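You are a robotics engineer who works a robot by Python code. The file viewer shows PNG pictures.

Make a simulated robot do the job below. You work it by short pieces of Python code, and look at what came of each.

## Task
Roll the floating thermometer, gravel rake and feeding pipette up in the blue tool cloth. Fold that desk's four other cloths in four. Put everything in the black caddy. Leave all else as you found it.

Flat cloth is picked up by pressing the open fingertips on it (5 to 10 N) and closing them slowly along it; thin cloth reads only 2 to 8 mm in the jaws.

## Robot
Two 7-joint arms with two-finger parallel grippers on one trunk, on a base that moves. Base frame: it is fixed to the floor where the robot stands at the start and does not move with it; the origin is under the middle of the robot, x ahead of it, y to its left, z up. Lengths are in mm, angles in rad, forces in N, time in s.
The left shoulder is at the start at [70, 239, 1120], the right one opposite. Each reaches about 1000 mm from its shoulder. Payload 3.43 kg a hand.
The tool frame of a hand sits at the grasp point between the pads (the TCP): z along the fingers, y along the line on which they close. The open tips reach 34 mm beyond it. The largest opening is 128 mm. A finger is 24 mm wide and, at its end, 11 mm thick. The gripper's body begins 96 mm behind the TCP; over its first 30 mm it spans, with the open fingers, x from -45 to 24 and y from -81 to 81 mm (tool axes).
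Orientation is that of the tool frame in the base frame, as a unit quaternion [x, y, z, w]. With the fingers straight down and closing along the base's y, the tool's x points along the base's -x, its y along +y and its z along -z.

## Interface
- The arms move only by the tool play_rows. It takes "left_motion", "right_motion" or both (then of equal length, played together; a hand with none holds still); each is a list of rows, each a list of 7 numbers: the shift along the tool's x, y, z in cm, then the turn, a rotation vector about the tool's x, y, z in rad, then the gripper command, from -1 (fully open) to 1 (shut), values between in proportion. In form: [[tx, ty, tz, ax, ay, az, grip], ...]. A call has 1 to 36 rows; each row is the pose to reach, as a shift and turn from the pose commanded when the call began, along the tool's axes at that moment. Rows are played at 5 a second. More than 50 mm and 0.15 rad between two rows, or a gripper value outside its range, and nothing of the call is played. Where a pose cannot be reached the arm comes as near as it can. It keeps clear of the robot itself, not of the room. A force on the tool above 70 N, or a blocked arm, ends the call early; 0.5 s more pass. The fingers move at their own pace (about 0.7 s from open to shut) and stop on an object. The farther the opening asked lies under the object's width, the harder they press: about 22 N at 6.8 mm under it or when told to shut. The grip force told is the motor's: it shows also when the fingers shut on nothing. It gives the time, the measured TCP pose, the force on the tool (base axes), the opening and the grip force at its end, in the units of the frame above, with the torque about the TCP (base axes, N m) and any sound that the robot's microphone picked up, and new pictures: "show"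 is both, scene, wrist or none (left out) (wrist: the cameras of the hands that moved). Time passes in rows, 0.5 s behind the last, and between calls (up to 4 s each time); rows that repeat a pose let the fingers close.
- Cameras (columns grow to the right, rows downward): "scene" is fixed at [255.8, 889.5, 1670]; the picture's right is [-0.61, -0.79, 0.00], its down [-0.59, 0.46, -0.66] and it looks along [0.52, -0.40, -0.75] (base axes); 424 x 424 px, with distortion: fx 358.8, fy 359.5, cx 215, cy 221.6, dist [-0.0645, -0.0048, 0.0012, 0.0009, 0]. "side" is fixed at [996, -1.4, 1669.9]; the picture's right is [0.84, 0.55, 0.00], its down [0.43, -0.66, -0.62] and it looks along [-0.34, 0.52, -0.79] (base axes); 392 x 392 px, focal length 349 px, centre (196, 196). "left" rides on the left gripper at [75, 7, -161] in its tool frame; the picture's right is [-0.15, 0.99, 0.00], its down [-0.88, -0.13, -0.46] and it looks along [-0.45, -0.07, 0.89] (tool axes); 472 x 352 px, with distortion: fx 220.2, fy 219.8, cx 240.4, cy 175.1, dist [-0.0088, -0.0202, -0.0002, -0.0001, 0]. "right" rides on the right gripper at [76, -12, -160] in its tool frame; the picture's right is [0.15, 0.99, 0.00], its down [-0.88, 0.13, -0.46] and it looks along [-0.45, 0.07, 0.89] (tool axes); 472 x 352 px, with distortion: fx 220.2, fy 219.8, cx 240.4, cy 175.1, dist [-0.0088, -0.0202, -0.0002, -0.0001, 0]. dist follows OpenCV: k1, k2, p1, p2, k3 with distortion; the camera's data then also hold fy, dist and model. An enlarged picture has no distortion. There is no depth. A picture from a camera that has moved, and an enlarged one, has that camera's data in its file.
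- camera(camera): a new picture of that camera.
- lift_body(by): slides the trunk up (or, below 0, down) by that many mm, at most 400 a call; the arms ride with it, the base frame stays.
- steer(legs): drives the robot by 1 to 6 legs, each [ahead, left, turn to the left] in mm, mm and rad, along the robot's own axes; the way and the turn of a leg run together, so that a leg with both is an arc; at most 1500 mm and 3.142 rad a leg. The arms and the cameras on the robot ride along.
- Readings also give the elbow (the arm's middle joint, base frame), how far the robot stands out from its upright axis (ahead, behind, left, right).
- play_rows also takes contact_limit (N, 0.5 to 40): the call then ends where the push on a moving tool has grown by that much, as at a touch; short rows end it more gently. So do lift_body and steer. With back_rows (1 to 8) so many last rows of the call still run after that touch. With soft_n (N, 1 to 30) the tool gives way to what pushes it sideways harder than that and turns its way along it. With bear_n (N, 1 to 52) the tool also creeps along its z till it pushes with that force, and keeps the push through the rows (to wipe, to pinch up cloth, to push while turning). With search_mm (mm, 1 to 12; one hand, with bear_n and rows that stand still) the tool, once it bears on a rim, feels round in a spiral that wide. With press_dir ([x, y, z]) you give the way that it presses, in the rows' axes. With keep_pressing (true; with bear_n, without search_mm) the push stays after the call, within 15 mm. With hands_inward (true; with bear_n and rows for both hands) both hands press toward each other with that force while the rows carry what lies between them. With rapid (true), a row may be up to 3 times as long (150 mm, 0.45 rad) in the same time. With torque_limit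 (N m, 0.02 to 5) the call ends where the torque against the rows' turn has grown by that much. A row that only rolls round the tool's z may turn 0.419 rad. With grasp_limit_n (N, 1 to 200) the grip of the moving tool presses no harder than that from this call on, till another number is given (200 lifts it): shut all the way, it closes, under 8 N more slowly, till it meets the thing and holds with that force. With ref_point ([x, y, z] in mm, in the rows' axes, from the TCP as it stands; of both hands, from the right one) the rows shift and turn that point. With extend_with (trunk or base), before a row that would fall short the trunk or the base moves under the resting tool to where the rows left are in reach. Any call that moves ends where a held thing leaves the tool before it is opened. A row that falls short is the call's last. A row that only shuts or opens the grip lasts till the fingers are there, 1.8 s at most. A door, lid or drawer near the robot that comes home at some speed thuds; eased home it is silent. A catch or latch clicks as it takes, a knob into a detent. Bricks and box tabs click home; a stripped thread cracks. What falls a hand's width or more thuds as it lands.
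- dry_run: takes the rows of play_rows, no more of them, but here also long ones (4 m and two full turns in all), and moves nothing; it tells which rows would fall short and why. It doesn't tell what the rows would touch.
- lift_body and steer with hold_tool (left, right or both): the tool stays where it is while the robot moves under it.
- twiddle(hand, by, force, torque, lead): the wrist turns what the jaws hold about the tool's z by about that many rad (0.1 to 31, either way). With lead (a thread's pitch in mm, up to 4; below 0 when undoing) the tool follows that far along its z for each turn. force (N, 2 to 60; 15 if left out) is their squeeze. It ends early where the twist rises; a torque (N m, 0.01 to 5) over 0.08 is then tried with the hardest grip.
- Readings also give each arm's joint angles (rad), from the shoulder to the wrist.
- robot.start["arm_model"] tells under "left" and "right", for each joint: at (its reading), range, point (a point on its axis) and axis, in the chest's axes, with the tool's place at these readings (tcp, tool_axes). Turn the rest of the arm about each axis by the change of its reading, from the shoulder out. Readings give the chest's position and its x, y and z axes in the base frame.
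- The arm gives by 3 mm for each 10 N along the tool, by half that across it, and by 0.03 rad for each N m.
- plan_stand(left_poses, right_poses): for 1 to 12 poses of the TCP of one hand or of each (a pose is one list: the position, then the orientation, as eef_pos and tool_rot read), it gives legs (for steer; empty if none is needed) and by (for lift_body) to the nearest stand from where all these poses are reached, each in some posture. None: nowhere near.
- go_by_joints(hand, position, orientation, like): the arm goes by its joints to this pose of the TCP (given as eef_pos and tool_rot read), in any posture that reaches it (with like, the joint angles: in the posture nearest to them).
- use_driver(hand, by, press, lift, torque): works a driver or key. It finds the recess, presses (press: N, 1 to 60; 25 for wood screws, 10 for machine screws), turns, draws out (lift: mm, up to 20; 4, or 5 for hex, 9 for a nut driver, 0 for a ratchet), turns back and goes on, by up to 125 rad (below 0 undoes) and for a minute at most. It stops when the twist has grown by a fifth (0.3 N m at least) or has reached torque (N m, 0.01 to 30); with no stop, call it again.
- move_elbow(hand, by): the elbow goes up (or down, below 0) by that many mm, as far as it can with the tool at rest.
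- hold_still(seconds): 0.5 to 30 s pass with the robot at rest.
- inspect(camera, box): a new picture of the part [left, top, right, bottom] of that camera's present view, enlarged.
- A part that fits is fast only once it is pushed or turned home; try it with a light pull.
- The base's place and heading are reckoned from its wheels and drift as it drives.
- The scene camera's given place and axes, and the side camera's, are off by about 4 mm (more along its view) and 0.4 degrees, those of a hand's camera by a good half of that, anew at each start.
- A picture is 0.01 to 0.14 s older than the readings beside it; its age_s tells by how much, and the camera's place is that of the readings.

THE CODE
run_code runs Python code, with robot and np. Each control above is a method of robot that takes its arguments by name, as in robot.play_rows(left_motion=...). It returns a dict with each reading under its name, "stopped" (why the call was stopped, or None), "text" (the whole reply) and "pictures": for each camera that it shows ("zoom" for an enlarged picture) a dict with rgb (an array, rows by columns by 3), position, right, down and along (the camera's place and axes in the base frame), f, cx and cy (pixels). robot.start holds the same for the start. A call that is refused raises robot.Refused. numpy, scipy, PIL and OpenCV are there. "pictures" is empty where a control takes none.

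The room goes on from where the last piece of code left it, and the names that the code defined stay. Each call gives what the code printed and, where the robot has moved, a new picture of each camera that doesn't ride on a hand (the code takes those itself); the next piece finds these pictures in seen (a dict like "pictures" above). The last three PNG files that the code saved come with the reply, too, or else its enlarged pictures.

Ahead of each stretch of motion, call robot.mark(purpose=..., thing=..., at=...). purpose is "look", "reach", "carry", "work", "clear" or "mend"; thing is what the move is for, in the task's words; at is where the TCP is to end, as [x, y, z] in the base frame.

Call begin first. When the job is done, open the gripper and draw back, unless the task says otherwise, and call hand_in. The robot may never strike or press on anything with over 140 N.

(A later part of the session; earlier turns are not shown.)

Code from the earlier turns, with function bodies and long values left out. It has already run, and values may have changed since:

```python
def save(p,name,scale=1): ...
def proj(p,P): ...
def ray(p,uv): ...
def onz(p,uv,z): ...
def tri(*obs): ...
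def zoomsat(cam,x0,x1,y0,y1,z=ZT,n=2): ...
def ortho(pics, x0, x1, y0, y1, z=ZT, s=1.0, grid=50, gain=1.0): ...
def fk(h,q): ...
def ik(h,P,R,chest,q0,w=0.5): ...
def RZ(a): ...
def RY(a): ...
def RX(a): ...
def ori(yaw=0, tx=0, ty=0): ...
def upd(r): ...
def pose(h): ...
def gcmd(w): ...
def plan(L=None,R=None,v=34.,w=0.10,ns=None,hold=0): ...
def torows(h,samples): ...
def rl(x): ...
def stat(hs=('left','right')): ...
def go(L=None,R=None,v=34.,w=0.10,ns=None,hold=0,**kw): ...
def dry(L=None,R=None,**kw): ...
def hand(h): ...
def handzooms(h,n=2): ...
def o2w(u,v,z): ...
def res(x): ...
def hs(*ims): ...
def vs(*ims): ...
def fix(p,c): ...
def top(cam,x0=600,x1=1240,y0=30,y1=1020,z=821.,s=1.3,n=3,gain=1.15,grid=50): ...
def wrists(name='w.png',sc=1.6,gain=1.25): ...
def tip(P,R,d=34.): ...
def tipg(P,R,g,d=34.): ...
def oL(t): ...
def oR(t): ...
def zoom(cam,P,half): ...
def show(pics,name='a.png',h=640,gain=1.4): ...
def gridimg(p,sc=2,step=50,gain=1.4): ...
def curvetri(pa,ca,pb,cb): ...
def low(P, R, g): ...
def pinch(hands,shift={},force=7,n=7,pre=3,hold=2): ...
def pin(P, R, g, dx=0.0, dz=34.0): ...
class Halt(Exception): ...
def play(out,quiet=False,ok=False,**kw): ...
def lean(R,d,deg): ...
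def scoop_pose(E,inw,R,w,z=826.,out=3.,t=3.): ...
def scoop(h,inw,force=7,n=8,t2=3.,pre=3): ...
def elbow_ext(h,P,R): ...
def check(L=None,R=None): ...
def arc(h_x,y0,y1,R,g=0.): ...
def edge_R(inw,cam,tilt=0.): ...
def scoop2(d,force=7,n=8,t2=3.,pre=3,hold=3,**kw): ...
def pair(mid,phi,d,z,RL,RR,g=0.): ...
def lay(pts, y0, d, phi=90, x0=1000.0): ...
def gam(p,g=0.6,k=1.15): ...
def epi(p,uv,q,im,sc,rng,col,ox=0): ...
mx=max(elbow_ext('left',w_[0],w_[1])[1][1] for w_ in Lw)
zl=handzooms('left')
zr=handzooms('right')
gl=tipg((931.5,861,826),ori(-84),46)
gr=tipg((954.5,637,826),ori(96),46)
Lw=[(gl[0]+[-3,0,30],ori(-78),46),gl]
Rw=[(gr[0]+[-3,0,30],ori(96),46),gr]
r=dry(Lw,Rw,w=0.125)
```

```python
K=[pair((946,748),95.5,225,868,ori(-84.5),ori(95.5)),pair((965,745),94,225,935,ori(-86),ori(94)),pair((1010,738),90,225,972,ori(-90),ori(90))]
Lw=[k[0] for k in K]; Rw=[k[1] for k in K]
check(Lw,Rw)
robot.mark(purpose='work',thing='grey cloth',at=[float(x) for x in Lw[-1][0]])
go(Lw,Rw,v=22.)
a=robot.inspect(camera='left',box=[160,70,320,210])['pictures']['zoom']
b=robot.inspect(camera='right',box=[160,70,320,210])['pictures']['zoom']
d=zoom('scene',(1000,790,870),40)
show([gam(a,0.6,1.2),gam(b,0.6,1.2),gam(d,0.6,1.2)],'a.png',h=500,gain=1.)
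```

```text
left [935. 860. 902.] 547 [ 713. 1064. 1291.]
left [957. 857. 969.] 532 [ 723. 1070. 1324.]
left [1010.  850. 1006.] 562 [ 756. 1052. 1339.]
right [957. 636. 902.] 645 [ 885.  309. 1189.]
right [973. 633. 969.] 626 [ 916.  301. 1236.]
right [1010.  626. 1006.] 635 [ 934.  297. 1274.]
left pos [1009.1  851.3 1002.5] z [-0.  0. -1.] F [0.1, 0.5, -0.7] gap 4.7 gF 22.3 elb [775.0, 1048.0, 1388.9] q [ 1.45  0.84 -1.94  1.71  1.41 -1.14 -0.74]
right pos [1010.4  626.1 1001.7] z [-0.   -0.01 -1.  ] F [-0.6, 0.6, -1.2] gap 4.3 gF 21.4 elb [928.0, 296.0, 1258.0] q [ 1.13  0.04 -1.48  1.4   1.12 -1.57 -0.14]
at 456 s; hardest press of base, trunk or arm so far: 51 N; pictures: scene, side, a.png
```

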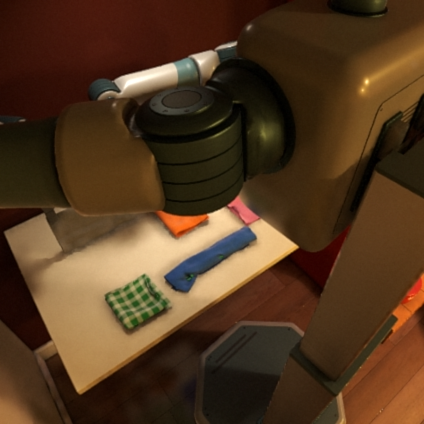

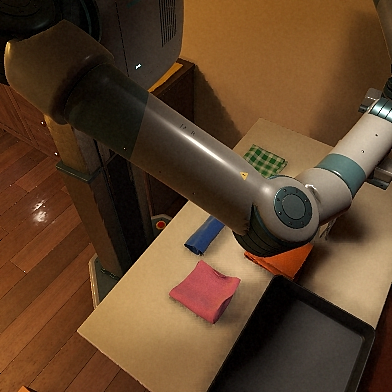

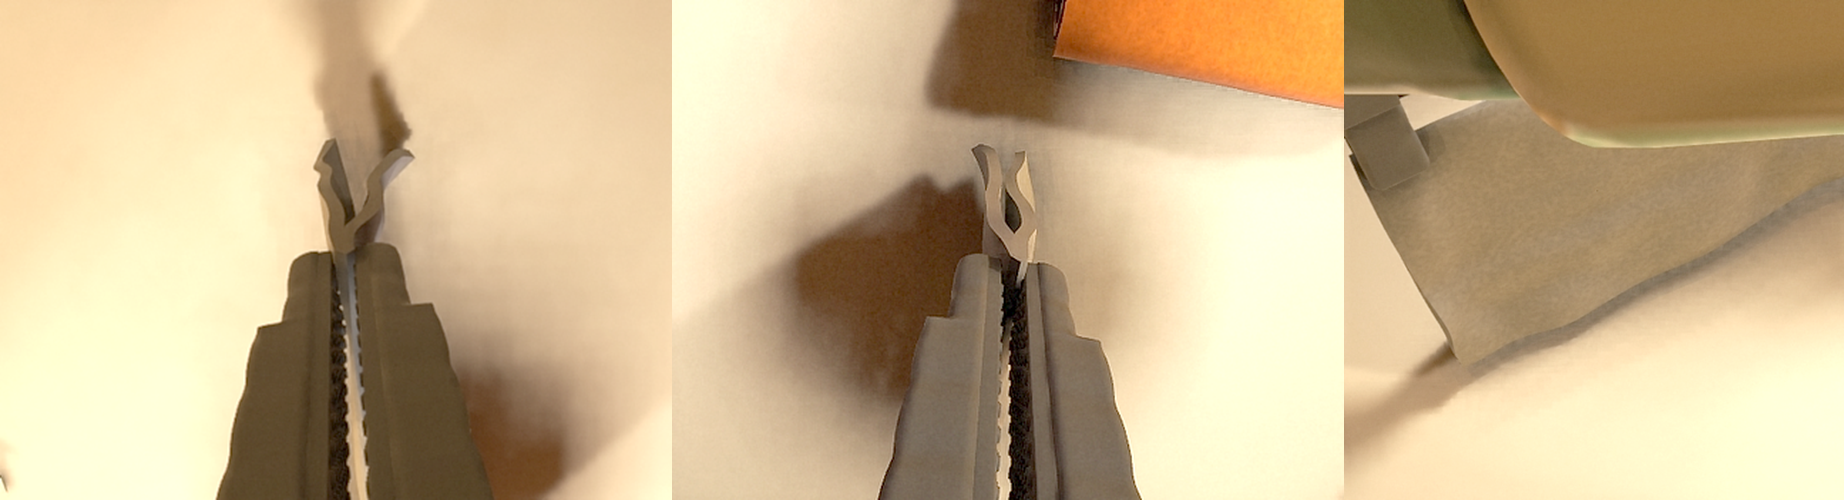

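```python
P1=[(998,960,-2),(982,947,-5),(958,928,-9),(918,885,-16),(884,848,-22),(869,835,-24)]
Lw=[tipg((x,850.5,z),ori(-90,t),0.) for x,z,t in P1]; Rw=[tipg((x,625.5,z),ori(90,t),0.) for x,z,t in P1]
mx=max(elbow_ext('left',w_[0],w_[1])[1][1] for w_ in Lw); print(mx); r=dry(Lw,Rw)
if mx<1105 and 'every row' in r['text']:
    robot.mark(purpose='work',thing='grey cloth',at=[float(x) for x in Lw[-1][0]])
    go(Lw,Rw,v=22.)
    wrists()
    top('side',800,1080,560,910,z=825.,s=2.5,n=2,gain=1.3,grid=25).save('t.png')
```

```text
1098.0
dry 8 every row is in reach
left pos [855.7 850.4 865. ] z [ 0.41 -0.   -0.91] F [0.1, 1.3, 0.5] gap 4.3 gF 21.6 elb [651.0, 1096.0, 1287.0] q [ 0.94  1.06 -1.95  2.06  0.21 -0.92 -0.01]
right pos [855.6 625.9 866. ] z [ 0.41 -0.   -0.91] F [-0.3, 0.6, -1.5] gap 4.3 gF 22.3 elb [854.0, 307.0, 1150.0] q [ 0.86 -0.   -1.86  1.69  0.43 -1.6   0.4 ]
at 460 s; hardest press of base, trunk or arm so far: 51 N; pictures: scene, side, w.png, t.png
```

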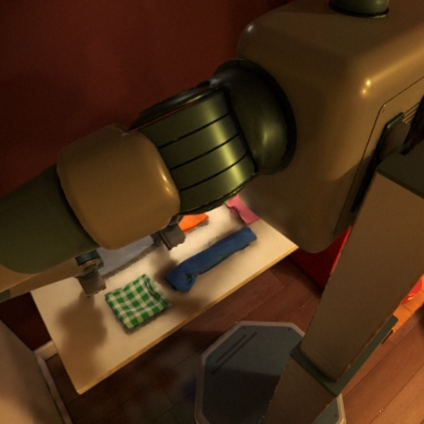

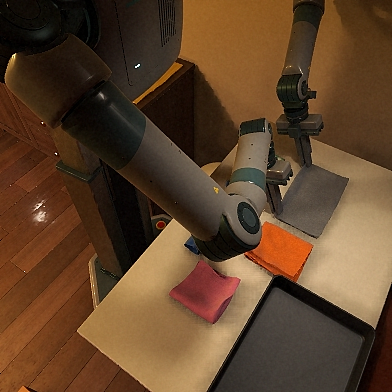

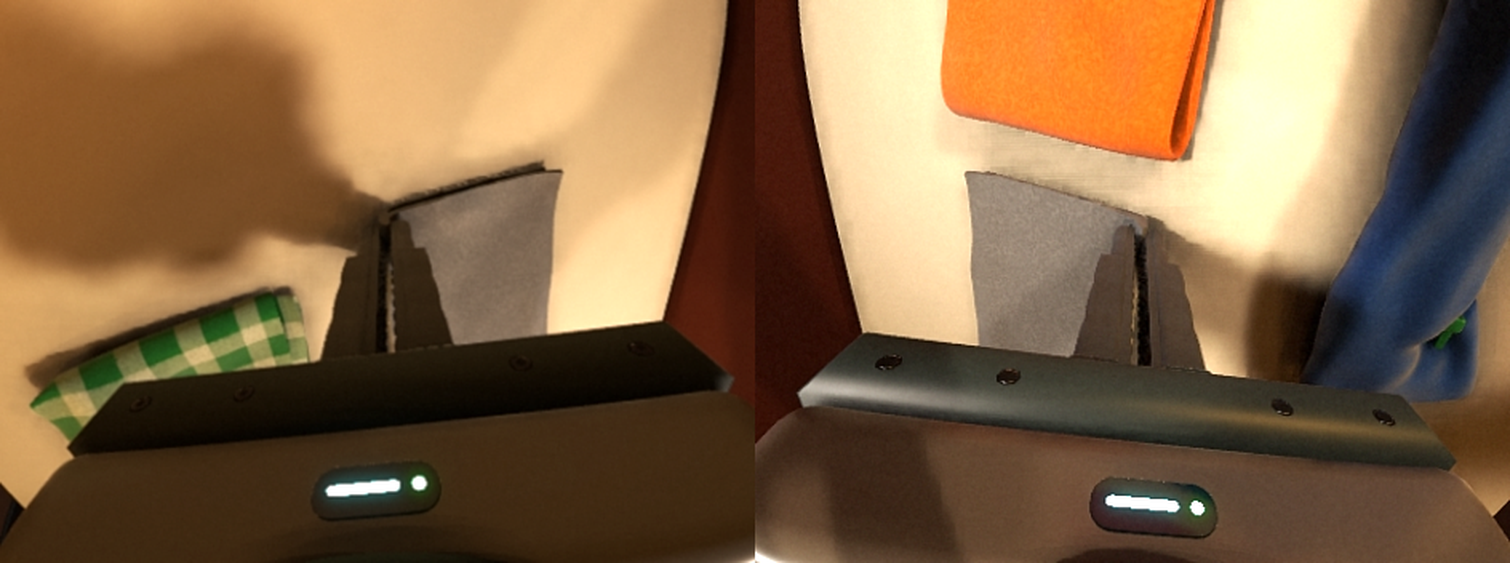

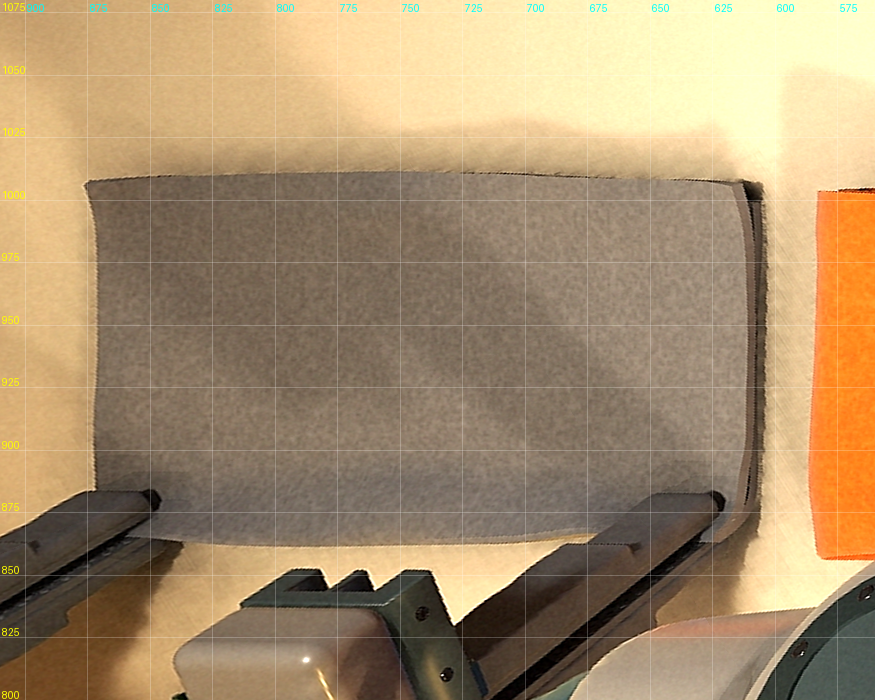

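```python
P3=[(868,835,-23,20),(857,834,-17,20),(846,835,-10,20),(846,866,-5,24)]
Lw=[tipg((x,850.5,z),ori(-90,t),g) for x,z,t,g in P3]; Rw=[tipg((x,625.5,z),ori(90,t),g) for x,z,t,g in P3]
inw=(0,-1)
sp=scoop_pose((934,870),inw,ori(0),38,z=850,t=8.)
Lw+=[tipg((890,848,885),ori(-50,0,2),32),sp]
Rw+=[tipg((790,540,915),ori(90),50),tipg((734,462,925),ori(90),70)]
check(Lw,Rw); mx=max(elbow_ext('left',w_[0],w_[1])[1][1] for w_ in Lw); r=dry(Lw,Rw,w=0.125)
if mx<1105 and 'every row' in r['text']:
    robot.mark(purpose='clear',thing='grey cloth',at=[float(x) for x in Lw[3][0]])
    go(Lw[:4],Rw[:4],v=24.,ns=[3,2,2,2],ok=True,quiet=True)
    robot.mark(purpose='reach',thing='grey cloth',at=[float(x) for x in Lw[-1][0]])
    go(Lw[4:],Rw[4:],w=0.125)
    wrists()
    zl=handzooms('left')
    ortho(zl,820,1050,590,910,825.,3.,gain=1.5,grid=25).save('t.png')
```

```text
left [855. 850. 866.] 459 [ 625. 1098. 1269.]
left [847. 850. 867.] 462 [ 633. 1097. 1273.]
left [840. 850. 868.] 468 [ 643. 1094. 1276.]
left [843. 850. 900.] 461 [ 654. 1097. 1293.]
left [890. 849. 919.] 501 [ 687. 1085. 1302.]
left [934. 859. 884.] 566 [ 703. 1070. 1288.]
right [855. 626. 866.] 564 [ 768.  287. 1075.]
right [847. 626. 867.] 565 [ 783.  287. 1085.]
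right [840. 626. 868.] 569 [ 801.  287. 1098.]
right [843. 626. 900.] 561 [ 832.  288. 1124.]
right [790. 540. 949.] 460 [ 842.  210. 1133.]
right [734. 462. 959.] 378 [ 801.  141. 1111.]
dry 19 every row is in reach
left pos [934.2 858.3 883. ] z [-0.01 -0.14 -0.99] F [-2.6, 1.3, -0.1] gap 37.5 gF 0.0 elb [713.0, 1070.0, 1303.0] q [ 1.09  0.94 -1.78  1.68  1.3  -0.94  0.72]
right pos [734.5 462.  960.3] z [-0.   -0.01 -1.  ] F [0.8, 1.3, -0.7] gap 70.1 gF 0.1 elb [858.0, 150.0, 1165.0] q [ 0.86  0.37 -1.72  2.32  0.81 -1.74  0.46]
at 466 s; hardest press of base, trunk or arm so far: 51 N; pictures: scene, side, w.png, t.png
```

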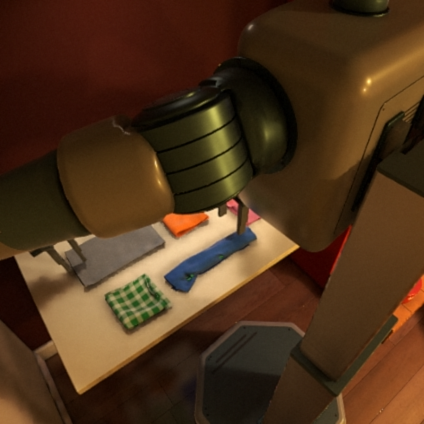

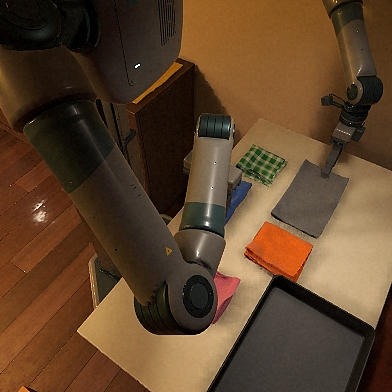

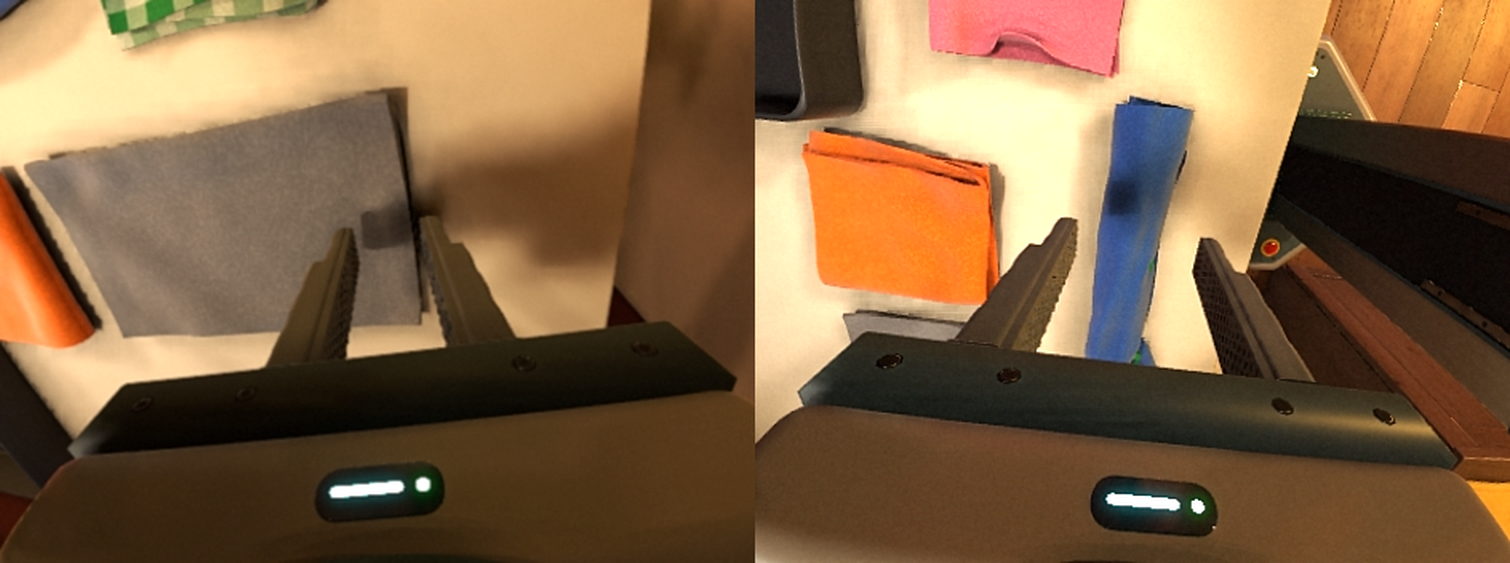

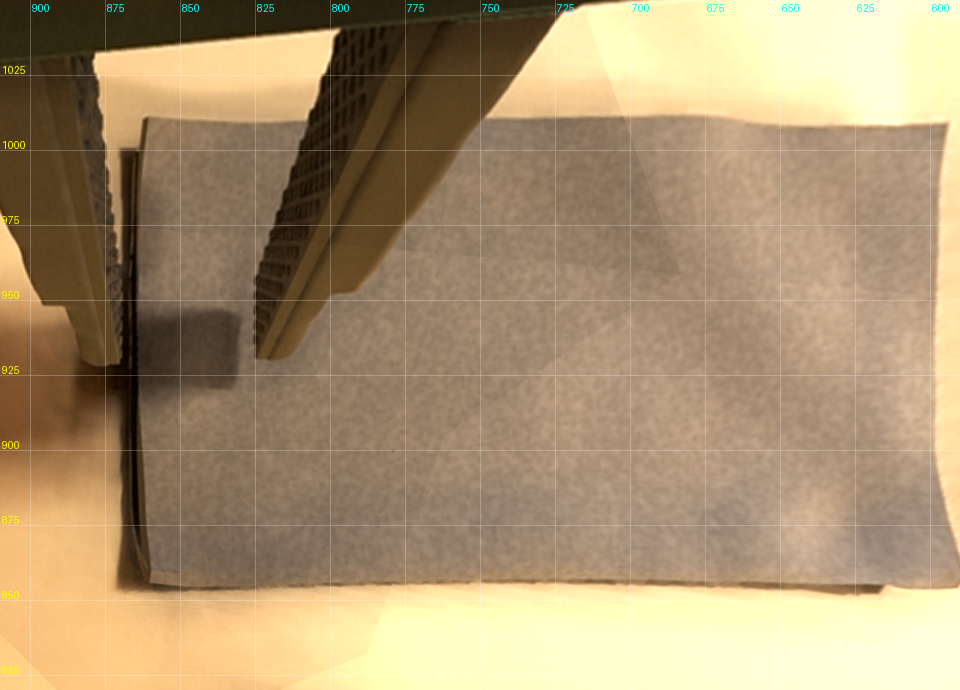

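```python
sp=scoop_pose((933,867.5),inw,ori(0),38,z=826,t=8.)
robot.mark(purpose='reach',thing='grey cloth',at=[933.,838.,858.])
go(L=[sp],v=14.,quiet=True)
scoop('left',inw,t2=4.,force=8)
b=robot.inspect(camera='left',box=[160,50,320,210])['pictures']['zoom']
a=zoom('scene',(933,850,830),26)
show([gam(b,0.6,1.3),gam(a,0.6,1.3)],'a.png',h=600,gain=1.)
```

```text
left pos [933.2 841.6 857.2] z [ 0.01 -0.21 -0.98] F [-2.8, 4.2, 6.8] gap 11.2 gF 19.0 elb [712.0, 1063.0, 1283.0] q [ 1.02  0.92 -1.75  1.62  1.33 -0.86  0.68]
at 470 s; hardest press of base, trunk or arm so far: 51 N; pictures: scene, side, a.png
```

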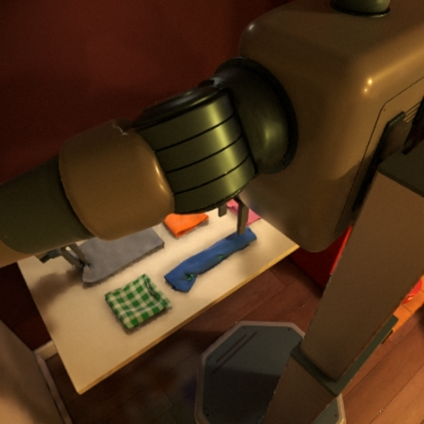

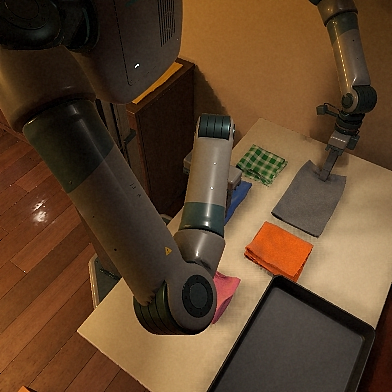

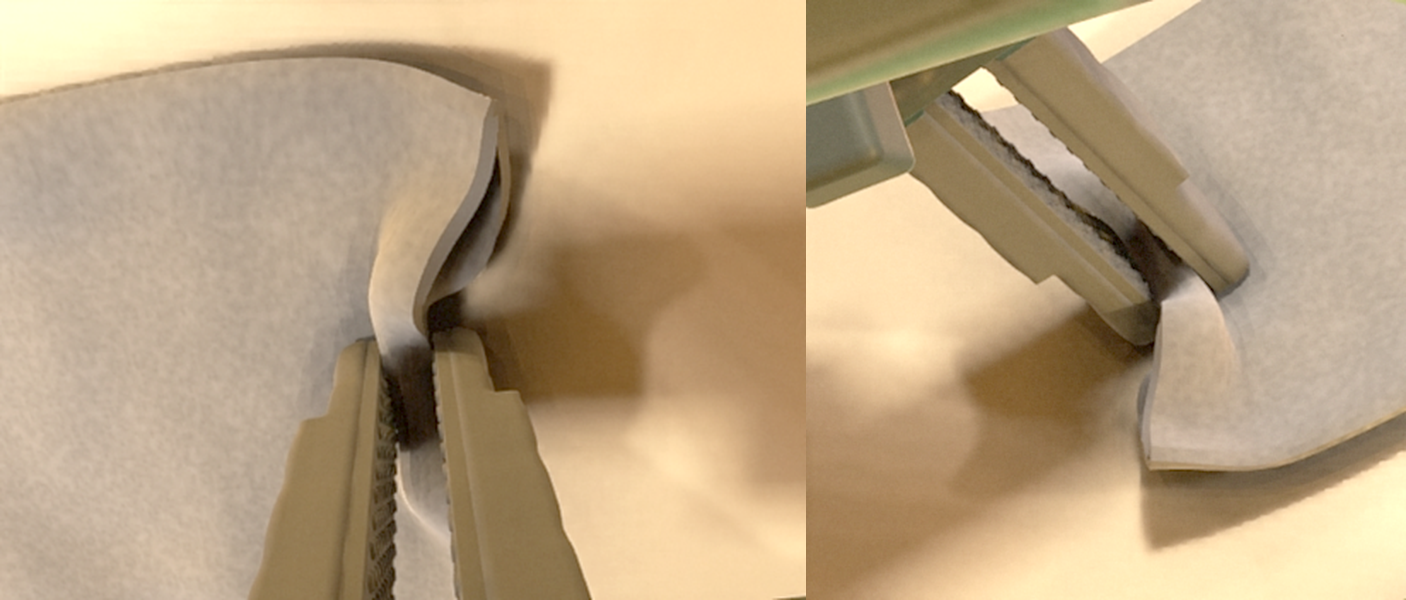

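```python
pts=[(826,852,6),(800,888,-5),(766,908,-14),(728,913,-22),(690,901,-28),(660,874,-33),(640,846,-36)]
Lw=[tipg((934,y,z),ori(0,0,t),0.) for y,z,t in pts]
check(L=Lw); r=dry(L=Lw)
if 'every row' in r['text']:
    robot.mark(purpose='work',thing='grey cloth',at=[float(a) for a in Lw[-1][0]])
    go(L=Lw,v=24.)
    b=robot.inspect(camera='left',box=[140,30,340,230])['pictures']['zoom']
    c=zoom('scene',(934,680,830),30)
    show([gam(b,0.6,1.2),gam(c,0.6,1.2)],'a.png',h=600,gain=1.)
    hs(ortho([b],830,1040,580,790,828.,3.,gain=1.4,grid=25),ortho([c],830,1040,580,790,828.,3.,gain=1.5,grid=25)).save('t.png')
```

```text
left [934. 830. 886.] 555 [ 716. 1057. 1280.]
left [934. 797. 922.] 521 [ 748. 1032. 1277.]
left [934. 758. 941.] 512 [ 785.  990. 1262.]
left [934. 715. 945.] 523 [ 815.  934. 1239.]
left [934. 674. 931.] 551 [ 829.  877. 1211.]
left [934. 641. 903.] 589 [ 829.  824. 1182.]
left [934. 620. 874.] 622 [ 821.  785. 1162.]
dry 14 every row is in reach
left pos [933.3 618.9 870.9] z [ 0.    0.59 -0.81] F [-2.5, 2.1, 1.7] gap 8.4 gF 21.9 elb [868.0, 772.0, 1223.0] q [ 1.08  0.11 -1.95  1.45  1.01 -1.75  1.47]
at 474 s; hardest press of base, trunk or arm so far: 51 N; pictures: scene, side, a.png, t.png
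```

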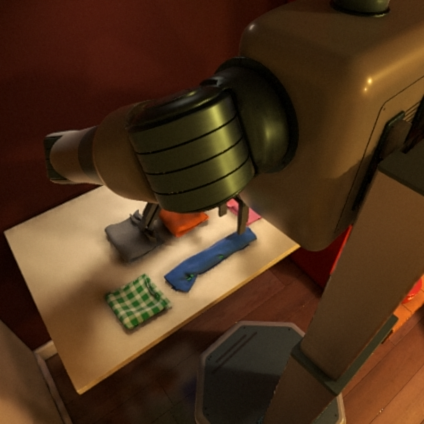

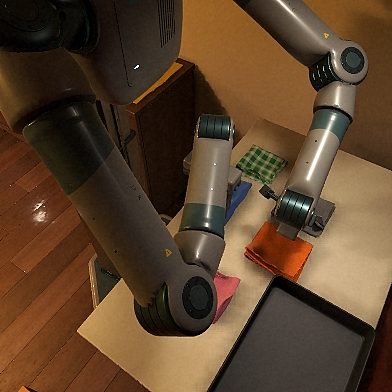

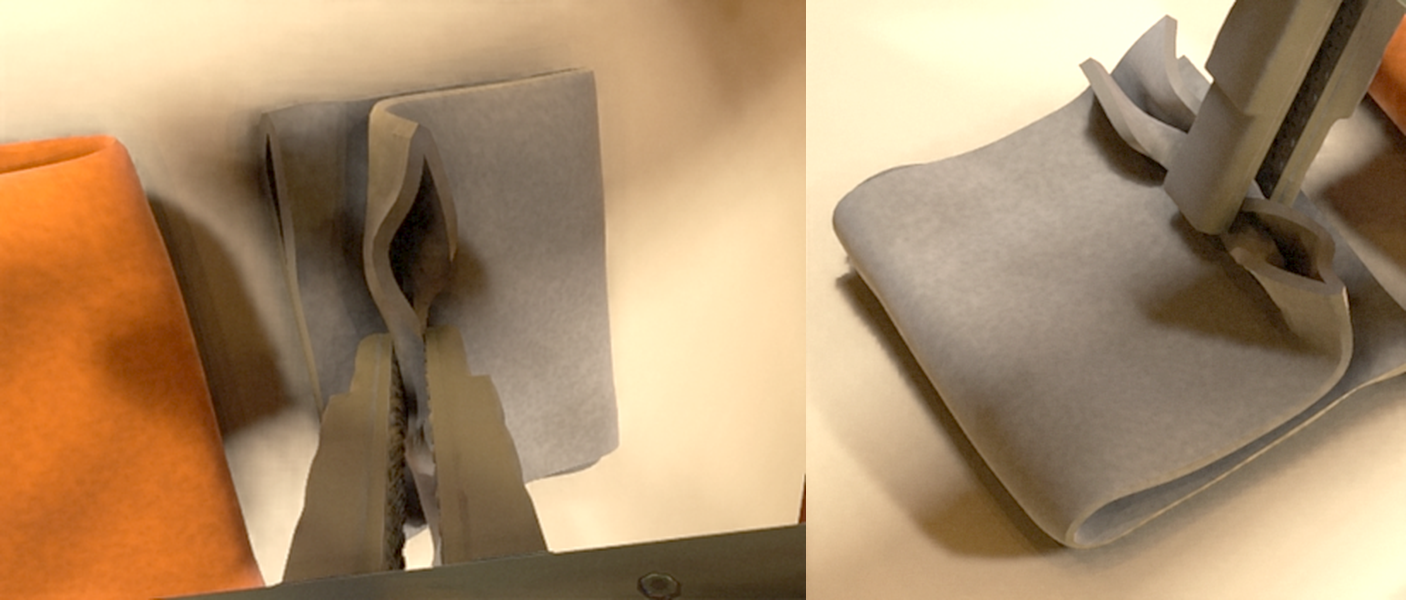

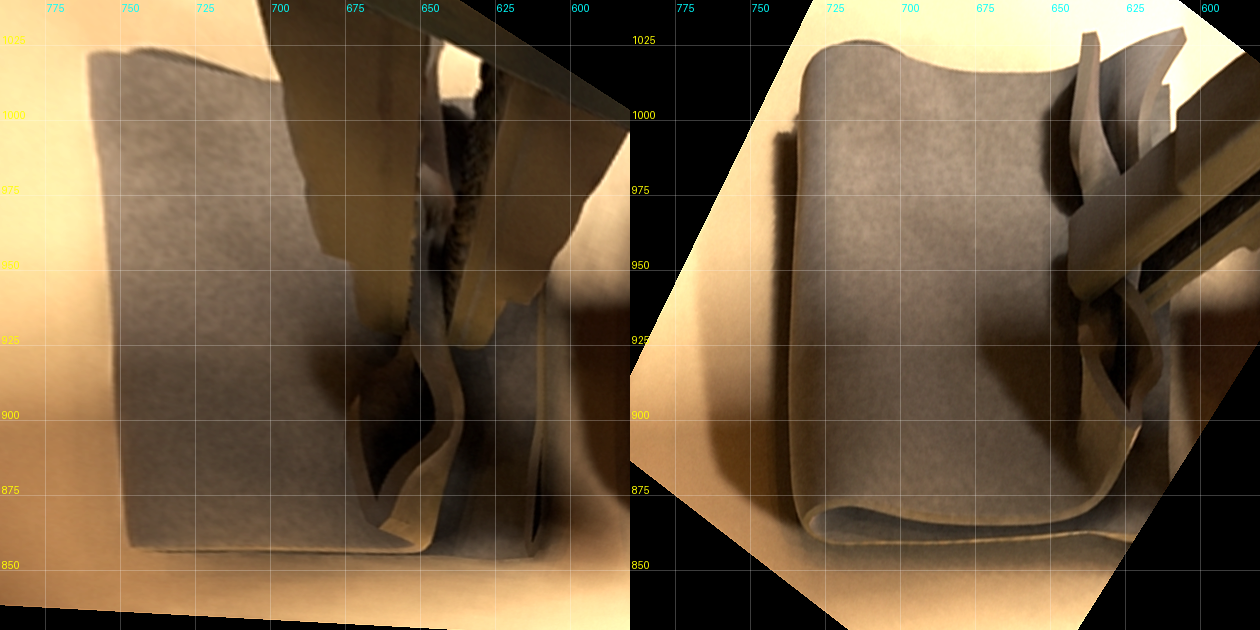

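```python
pts=[(636,846,-35,22),(626,843,-28,22),(614,840,-17,22),(605,839,-8,22),(605,868,-5,26)]
Lw=[tipg((934,y,z),ori(0,0,t),g) for y,z,t,g in pts]
robot.mark(purpose='clear',thing='grey cloth',at=[float(a) for a in Lw[-1][0]])
go(L=Lw,v=24.,ns=[3,2,2,2,2],ok=True,quiet=True)
Lw=[tipg((870,622,915),ori(-42),48),tipg((734,594,926),ori(-90),70)]
check(L=Lw); r=dry(L=Lw,w=0.125)
if 'every row' in r['text']:
    robot.mark(purpose='reach',thing='blue tool cloth roll',at=[float(a) for a in Lw[-1][0]])
    go(L=Lw,w=0.125)
wrists()
b=robot.inspect(camera='left',box=[180,60,320,200])['pictures']['zoom']
c=zoom('scene',(734,590,835),26); d=zoom('scene',(934,680,830),28)
show([gam(b,0.6,1.3),gam(c,0.6,1.3),gam(d,0.6,1.2)],'a.png',h=560,gain=1.)
```

```text
left [870. 622. 949.] 459 [ 800.  949. 1233.]
left [734. 594. 960.] 360 [ 761.  930. 1168.]
dry 15 every row is in reach
left pos [734.4 593.8 960.1] z [ 0.  0. -1.] F [0.8, 0.4, -0.8] gap 69.8 gF 0.0 elb [861.0, 894.0, 1281.0] q [ 1.22  0.39 -2.11  2.38  0.84 -1.39  0.49]
at 481 s; hardest press of base, trunk or arm so far: 51 N; pictures: scene, side, w.png, a.png
```

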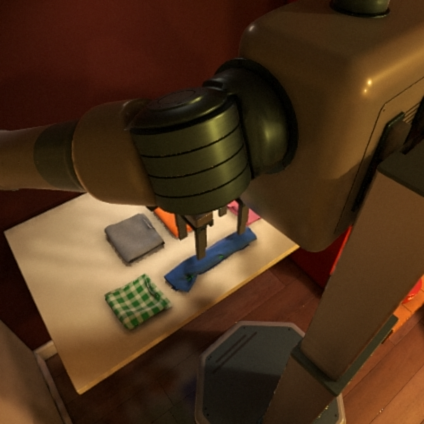

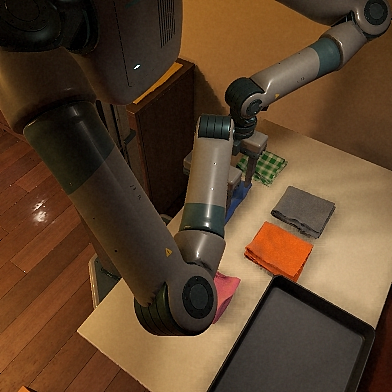

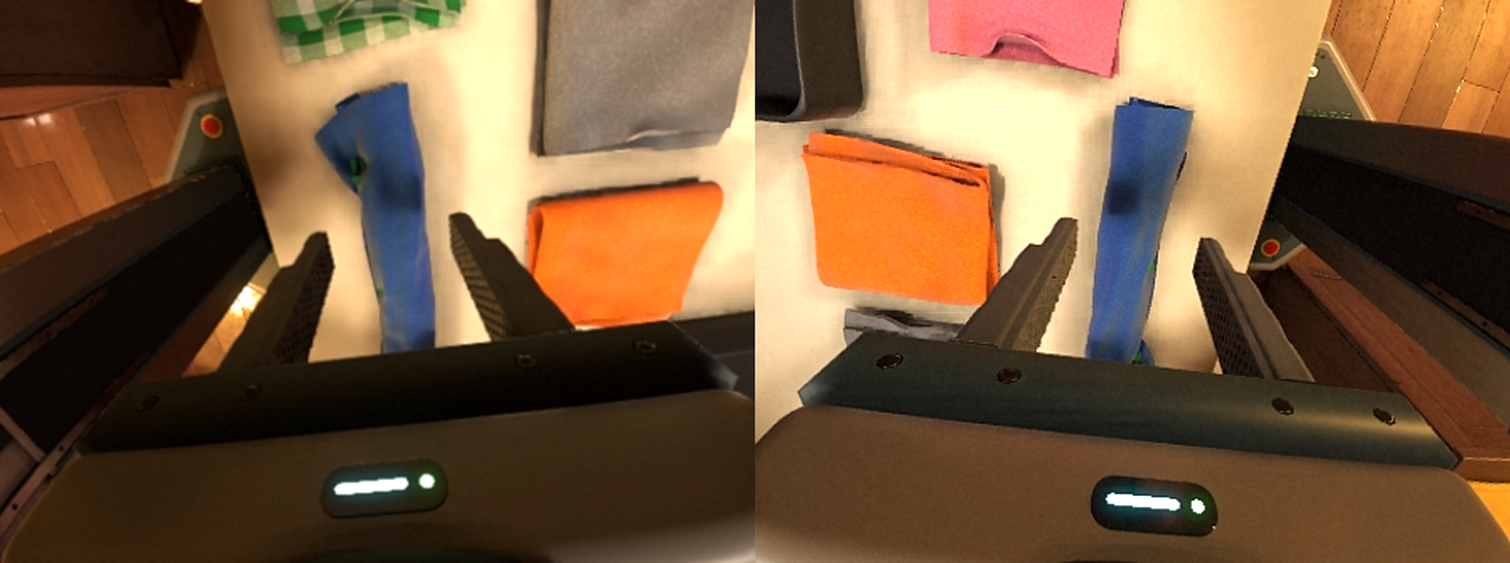

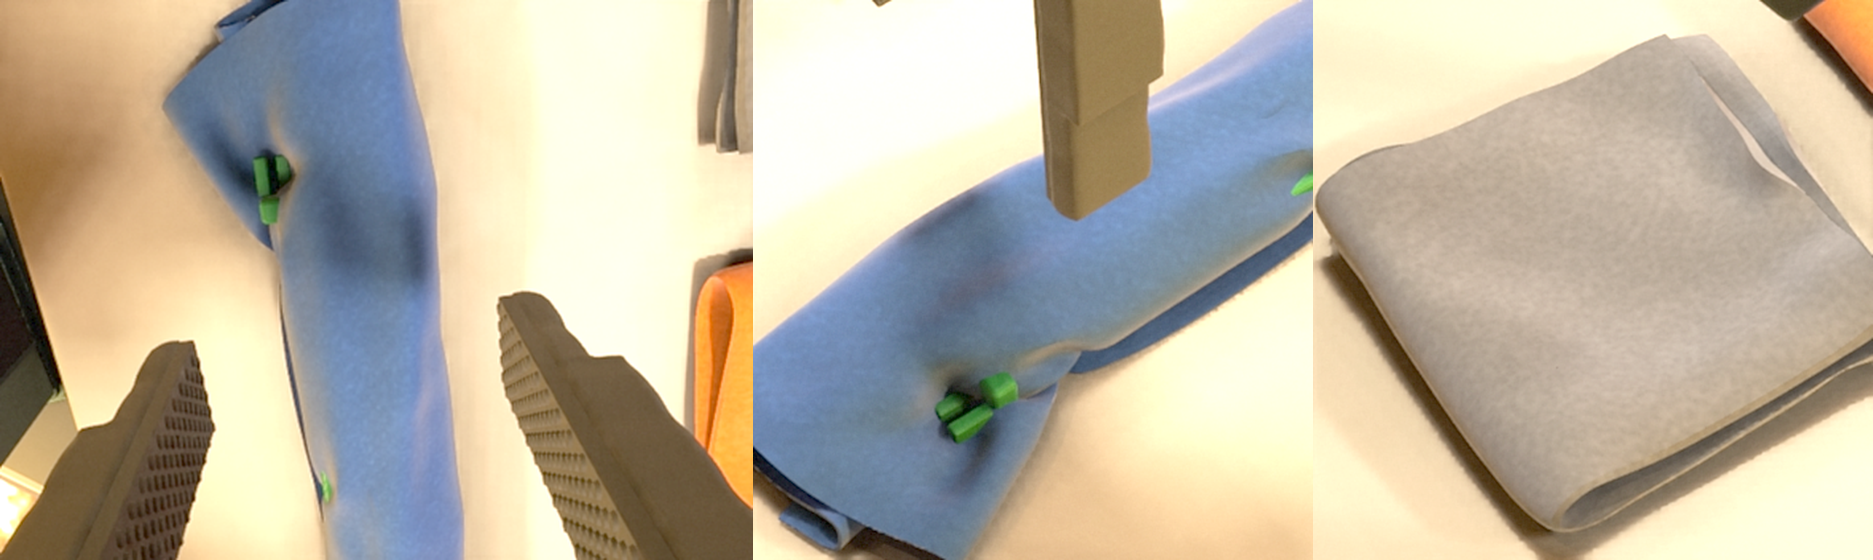

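```python
zl=handzooms('left'); zr=handzooms('right')
vs(hs(ortho(zl,670,790,520,700,832.,4.,gain=1.4,grid=10),ortho(zr,670,790,370,550,832.,4.,gain=1.3,grid=10))).save('t.png')
a=robot.inspect(camera='right',box=[205,45,295,125])['pictures']['zoom']
b=robot.inspect(camera='left',box=[185,35,275,115])['pictures']['zoom']
c=zoom('scene',(734,660,830),14); d=zoom('scene',(734,420,830),16)
show([gam(b,0.6,1.3),gam(a,0.6,1.3),gam(c,0.6,1.3),gam(d,0.6,1.3)],'a.png',h=400,gain=1.)
```

```text
at 481 s; hardest press of base, trunk or arm so far: 51 N; pictures: t.png, a.png
```

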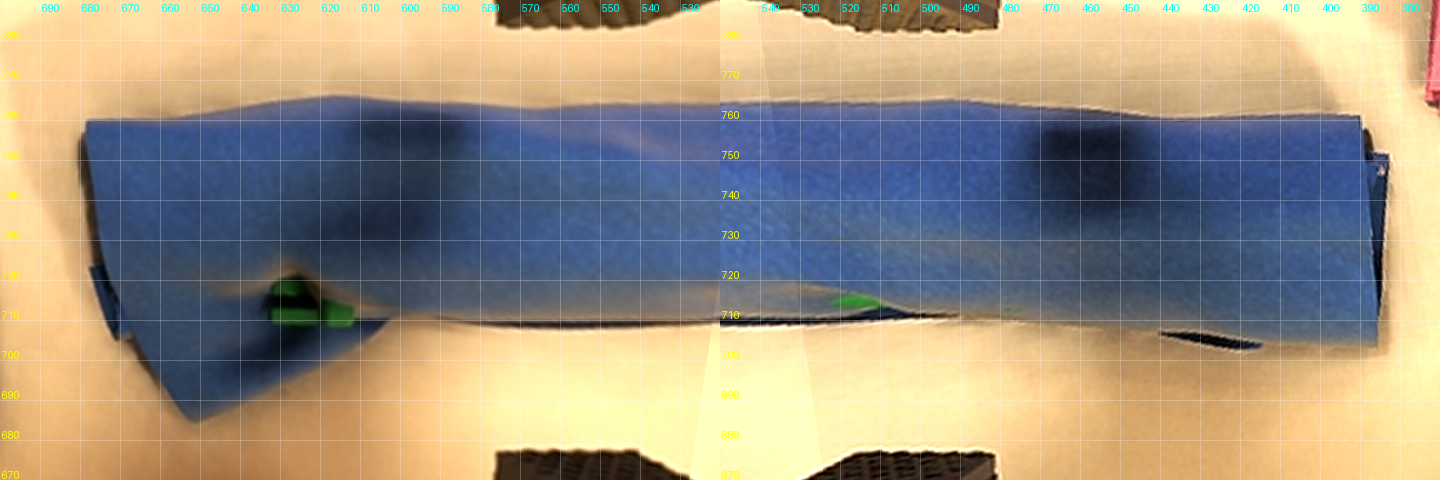

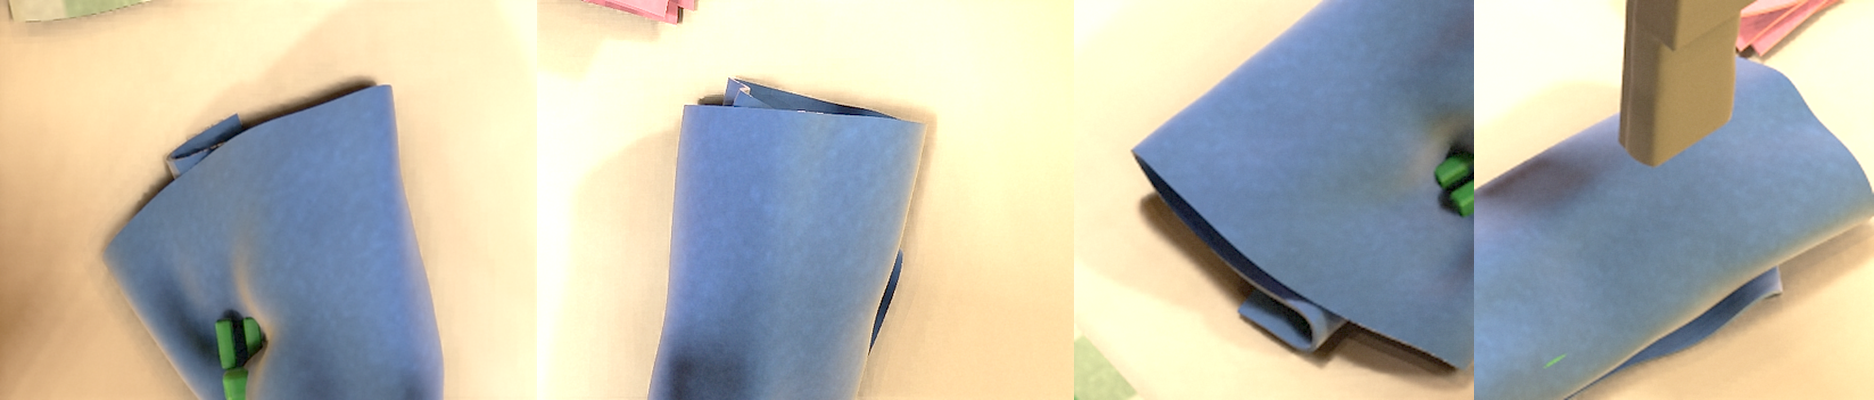

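```python
gl=tipg((735,588,823.3),ori(-90),72); gr=tipg((733.5,466,823.3),ori(90),72)
robot.mark(purpose='reach',thing='blue tool cloth roll',at=[float(x) for x in gl[0]])
go([(gl[0]+[0,0,25],gl[1],72),gl],[(gr[0]+[0,0,25],gr[1],72),gr],v=26.,ns=[3,2])
a=robot.inspect(camera='left',box=[150,60,330,200])['pictures']['zoom']
b=robot.inspect(camera='right',box=[150,60,330,200])['pictures']['zoom']
show([gam(a,0.6,1.2),gam(b,0.6,1.2)],'a.png',h=560,gain=1.)
```

```text
left pos [734.4 588.  856.6] z [-0. -0. -1.] F [0.1, 0.7, -0.1] gap 71.6 gF 0.0 elb [833.0, 884.0, 1220.0] q [ 1.06  0.37 -2.18  2.13  0.7  -1.26  0.4 ]
right pos [733.2 466.6 856.8] z [ 0.    0.01 -1.  ] F [-0.1, 0.8, -0.9] gap 71.9 gF 0.0 elb [826.0, 143.0, 1133.0] q [ 0.76  0.37 -1.82  2.09  0.63 -1.53  0.35]
at 484 s; hardest press of base, trunk or arm so far: 51 N; pictures: scene, side, a.png
```

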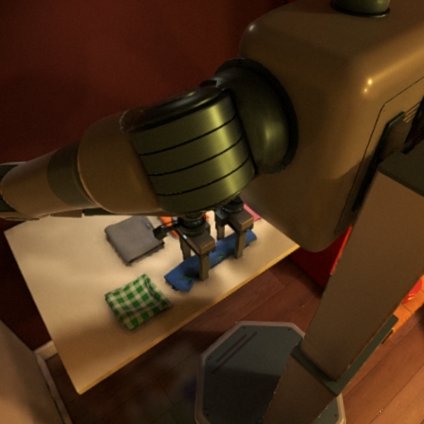

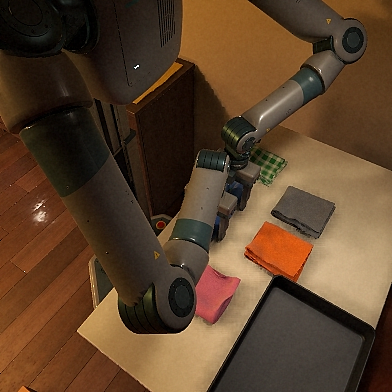

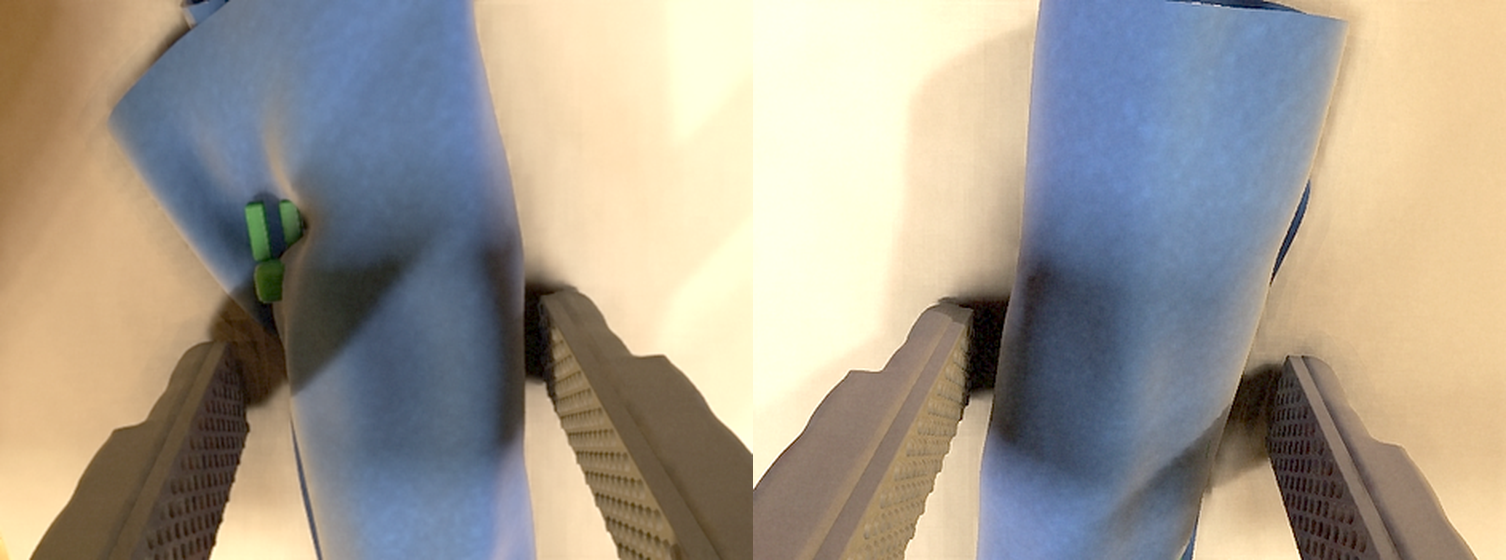

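```python
gl=tipg((736.5,588,823.3),ori(-90),0.); gr=tipg((735,466,823.3),ori(90),0.)
play({'left':[gl]*8,'right':[gr]*8},grasp_limit_n=3.5)
a=robot.inspect(camera='left',box=[150,60,330,200])['pictures']['zoom']
b=robot.inspect(camera='right',box=[150,60,330,200])['pictures']['zoom']
show([gam(a,0.6,1.2),gam(b,0.6,1.2)],'a.png',h=560,gain=1.)
```

```text
left pos [736.7 588.2 857.7] z [-0. -0. -1.] F [-0.4, 0.1, -0.6] gap 38.1 gF 4.2 elb [837.0, 883.0, 1224.0] q [ 1.07  0.37 -2.19  2.13  0.7  -1.25  0.4 ]
right pos [735.2 466.4 857.5] z [-0. -0. -1.] F [0.2, 0.4, 0.3] gap 42.8 gF 4.1 elb [827.0, 144.0, 1133.0] q [ 0.76  0.37 -1.81  2.08  0.65 -1.53  0.35]
at 486 s; hardest press of base, trunk or arm so far: 51 N; pictures: scene, side, a.png
```

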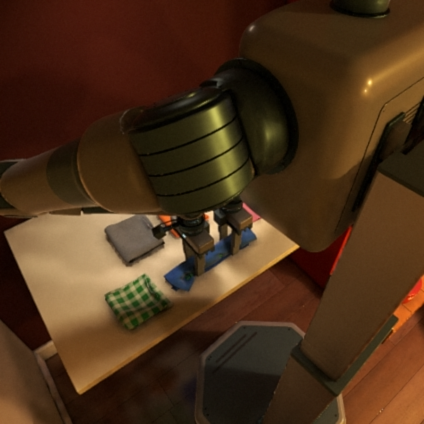

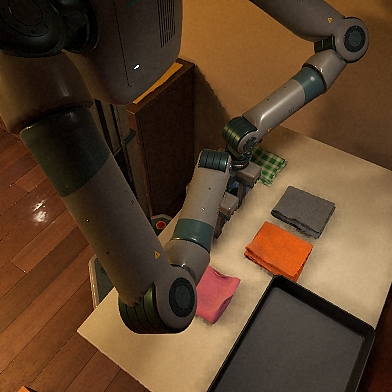

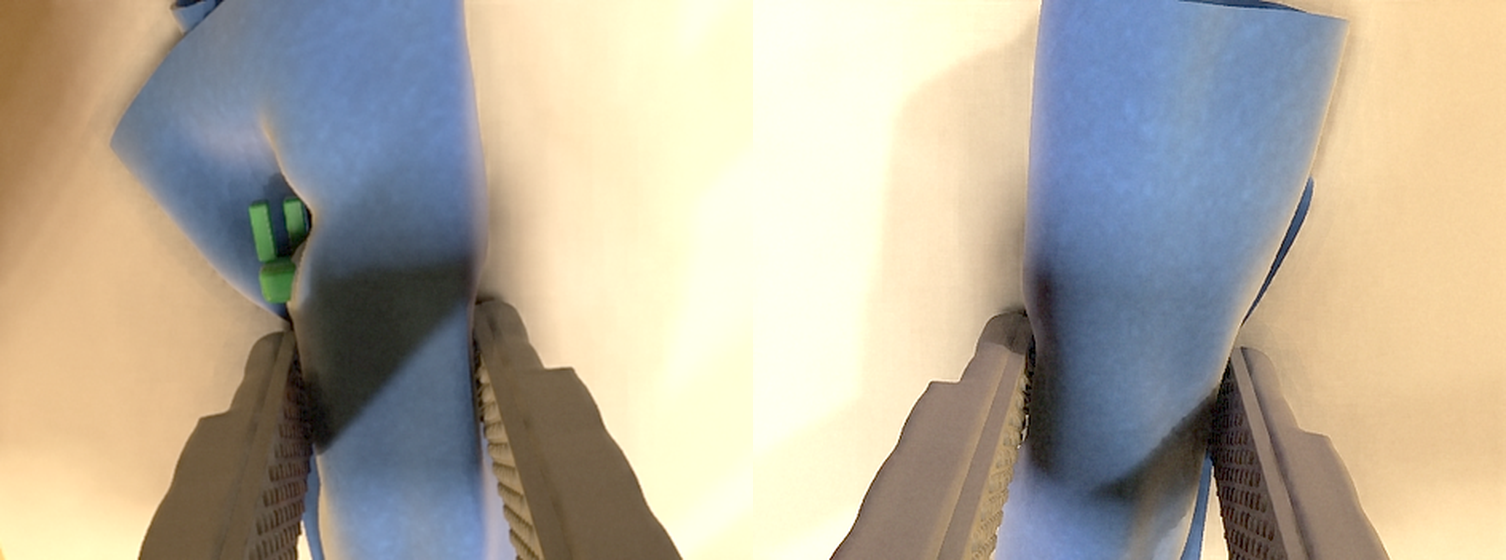

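```python
Lw=[tipg((737,588,850),ori(-90),0.),tipg((765,580,925),ori(-90),0.)]
Rw=[tipg((735.5,466,850),ori(90),0.),tipg((763.5,458,925),ori(90),0.)]
robot.mark(purpose='carry',thing='blue tool cloth roll',at=[float(x) for x in Lw[-1][0]])
go(Lw,Rw,v=16.,ns=[3,5])
a=robot.inspect(camera='left',box=[150,20,330,200])['pictures']['zoom']
b=robot.inspect(camera='right',box=[150,20,330,200])['pictures']['zoom']
c=zoom('scene',(765,560,915),55)
show([gam(a,0.6,1.2),gam(b,0.6,1.2)],'a.png',h=560,gain=1.)
show([gam(c,0.6,1.2)],'b.png',h=800,gain=1.)
```

```text
> stopped in row 6 (left hand): the held thing left the tool; the commanded pose is now the measured one
left pos [739.8 586.7 898.4] z [ 0.   -0.01 -1.  ] F [0.5, 0.5, -0.4] gap 25.1 gF 0.1 elb [845.0, 889.0, 1243.0] q [ 1.12  0.38 -2.14  2.22  0.75 -1.32  0.42]
right pos [738.5 464.6 898.4] z [ 0.  0. -1.] F [-0.3, 0.5, -0.6] gap 25.1 gF 0.1 elb [839.0, 141.0, 1145.0] q [ 0.79  0.38 -1.78  2.18  0.7  -1.61  0.37]
Traceback (most recent call last):
  File "code152", line 4, in <module>
    go(Lw,Rw,v=16.,ns=[3,5])
    ~~^^^^^^^^^^^^^^^^^^^^^^
  File "code7", line 55, in go
    def go(L=None,R=None,v=34.,w=0.10,ns=None,hold=0,**kw): return play(plan(L,R,v,w,ns,hold),**kw)
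                                                                   ~~~~^^^^^^^^^^^^^^^^^^^^^^^^^^^^
  File "code71", line 16, in play
    raise Halt()
Halt
at 488 s; hardest press of base, trunk or arm so far: 51 N; pictures: scene, side
```

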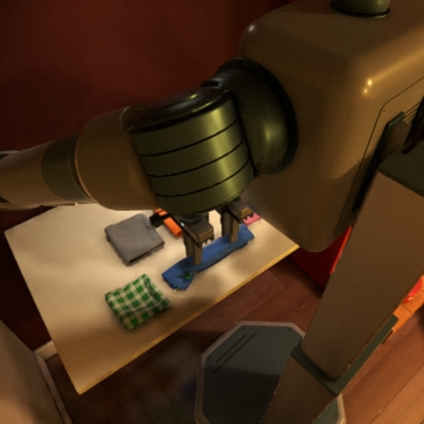

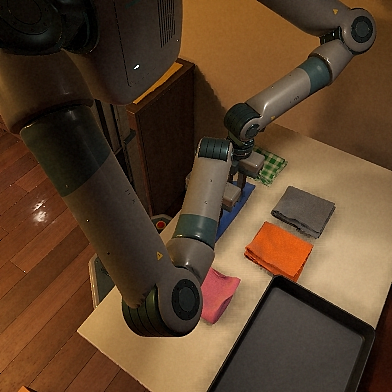

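```python
a=robot.inspect(camera='left',box=[150,20,330,220])['pictures']['zoom']
b=robot.inspect(camera='right',box=[150,20,330,220])['pictures']['zoom']
c=zoom('scene',(738,560,840),52)
show([gam(a,0.6,1.2),gam(b,0.6,1.2)],'a.png',h=640,gain=1.)
show([gam(c,0.6,1.2)],'b.png',h=900,gain=1.)
```

```text
at 489 s; hardest press of base, trunk or arm so far: 51 N; pictures: a.png, b.png
```

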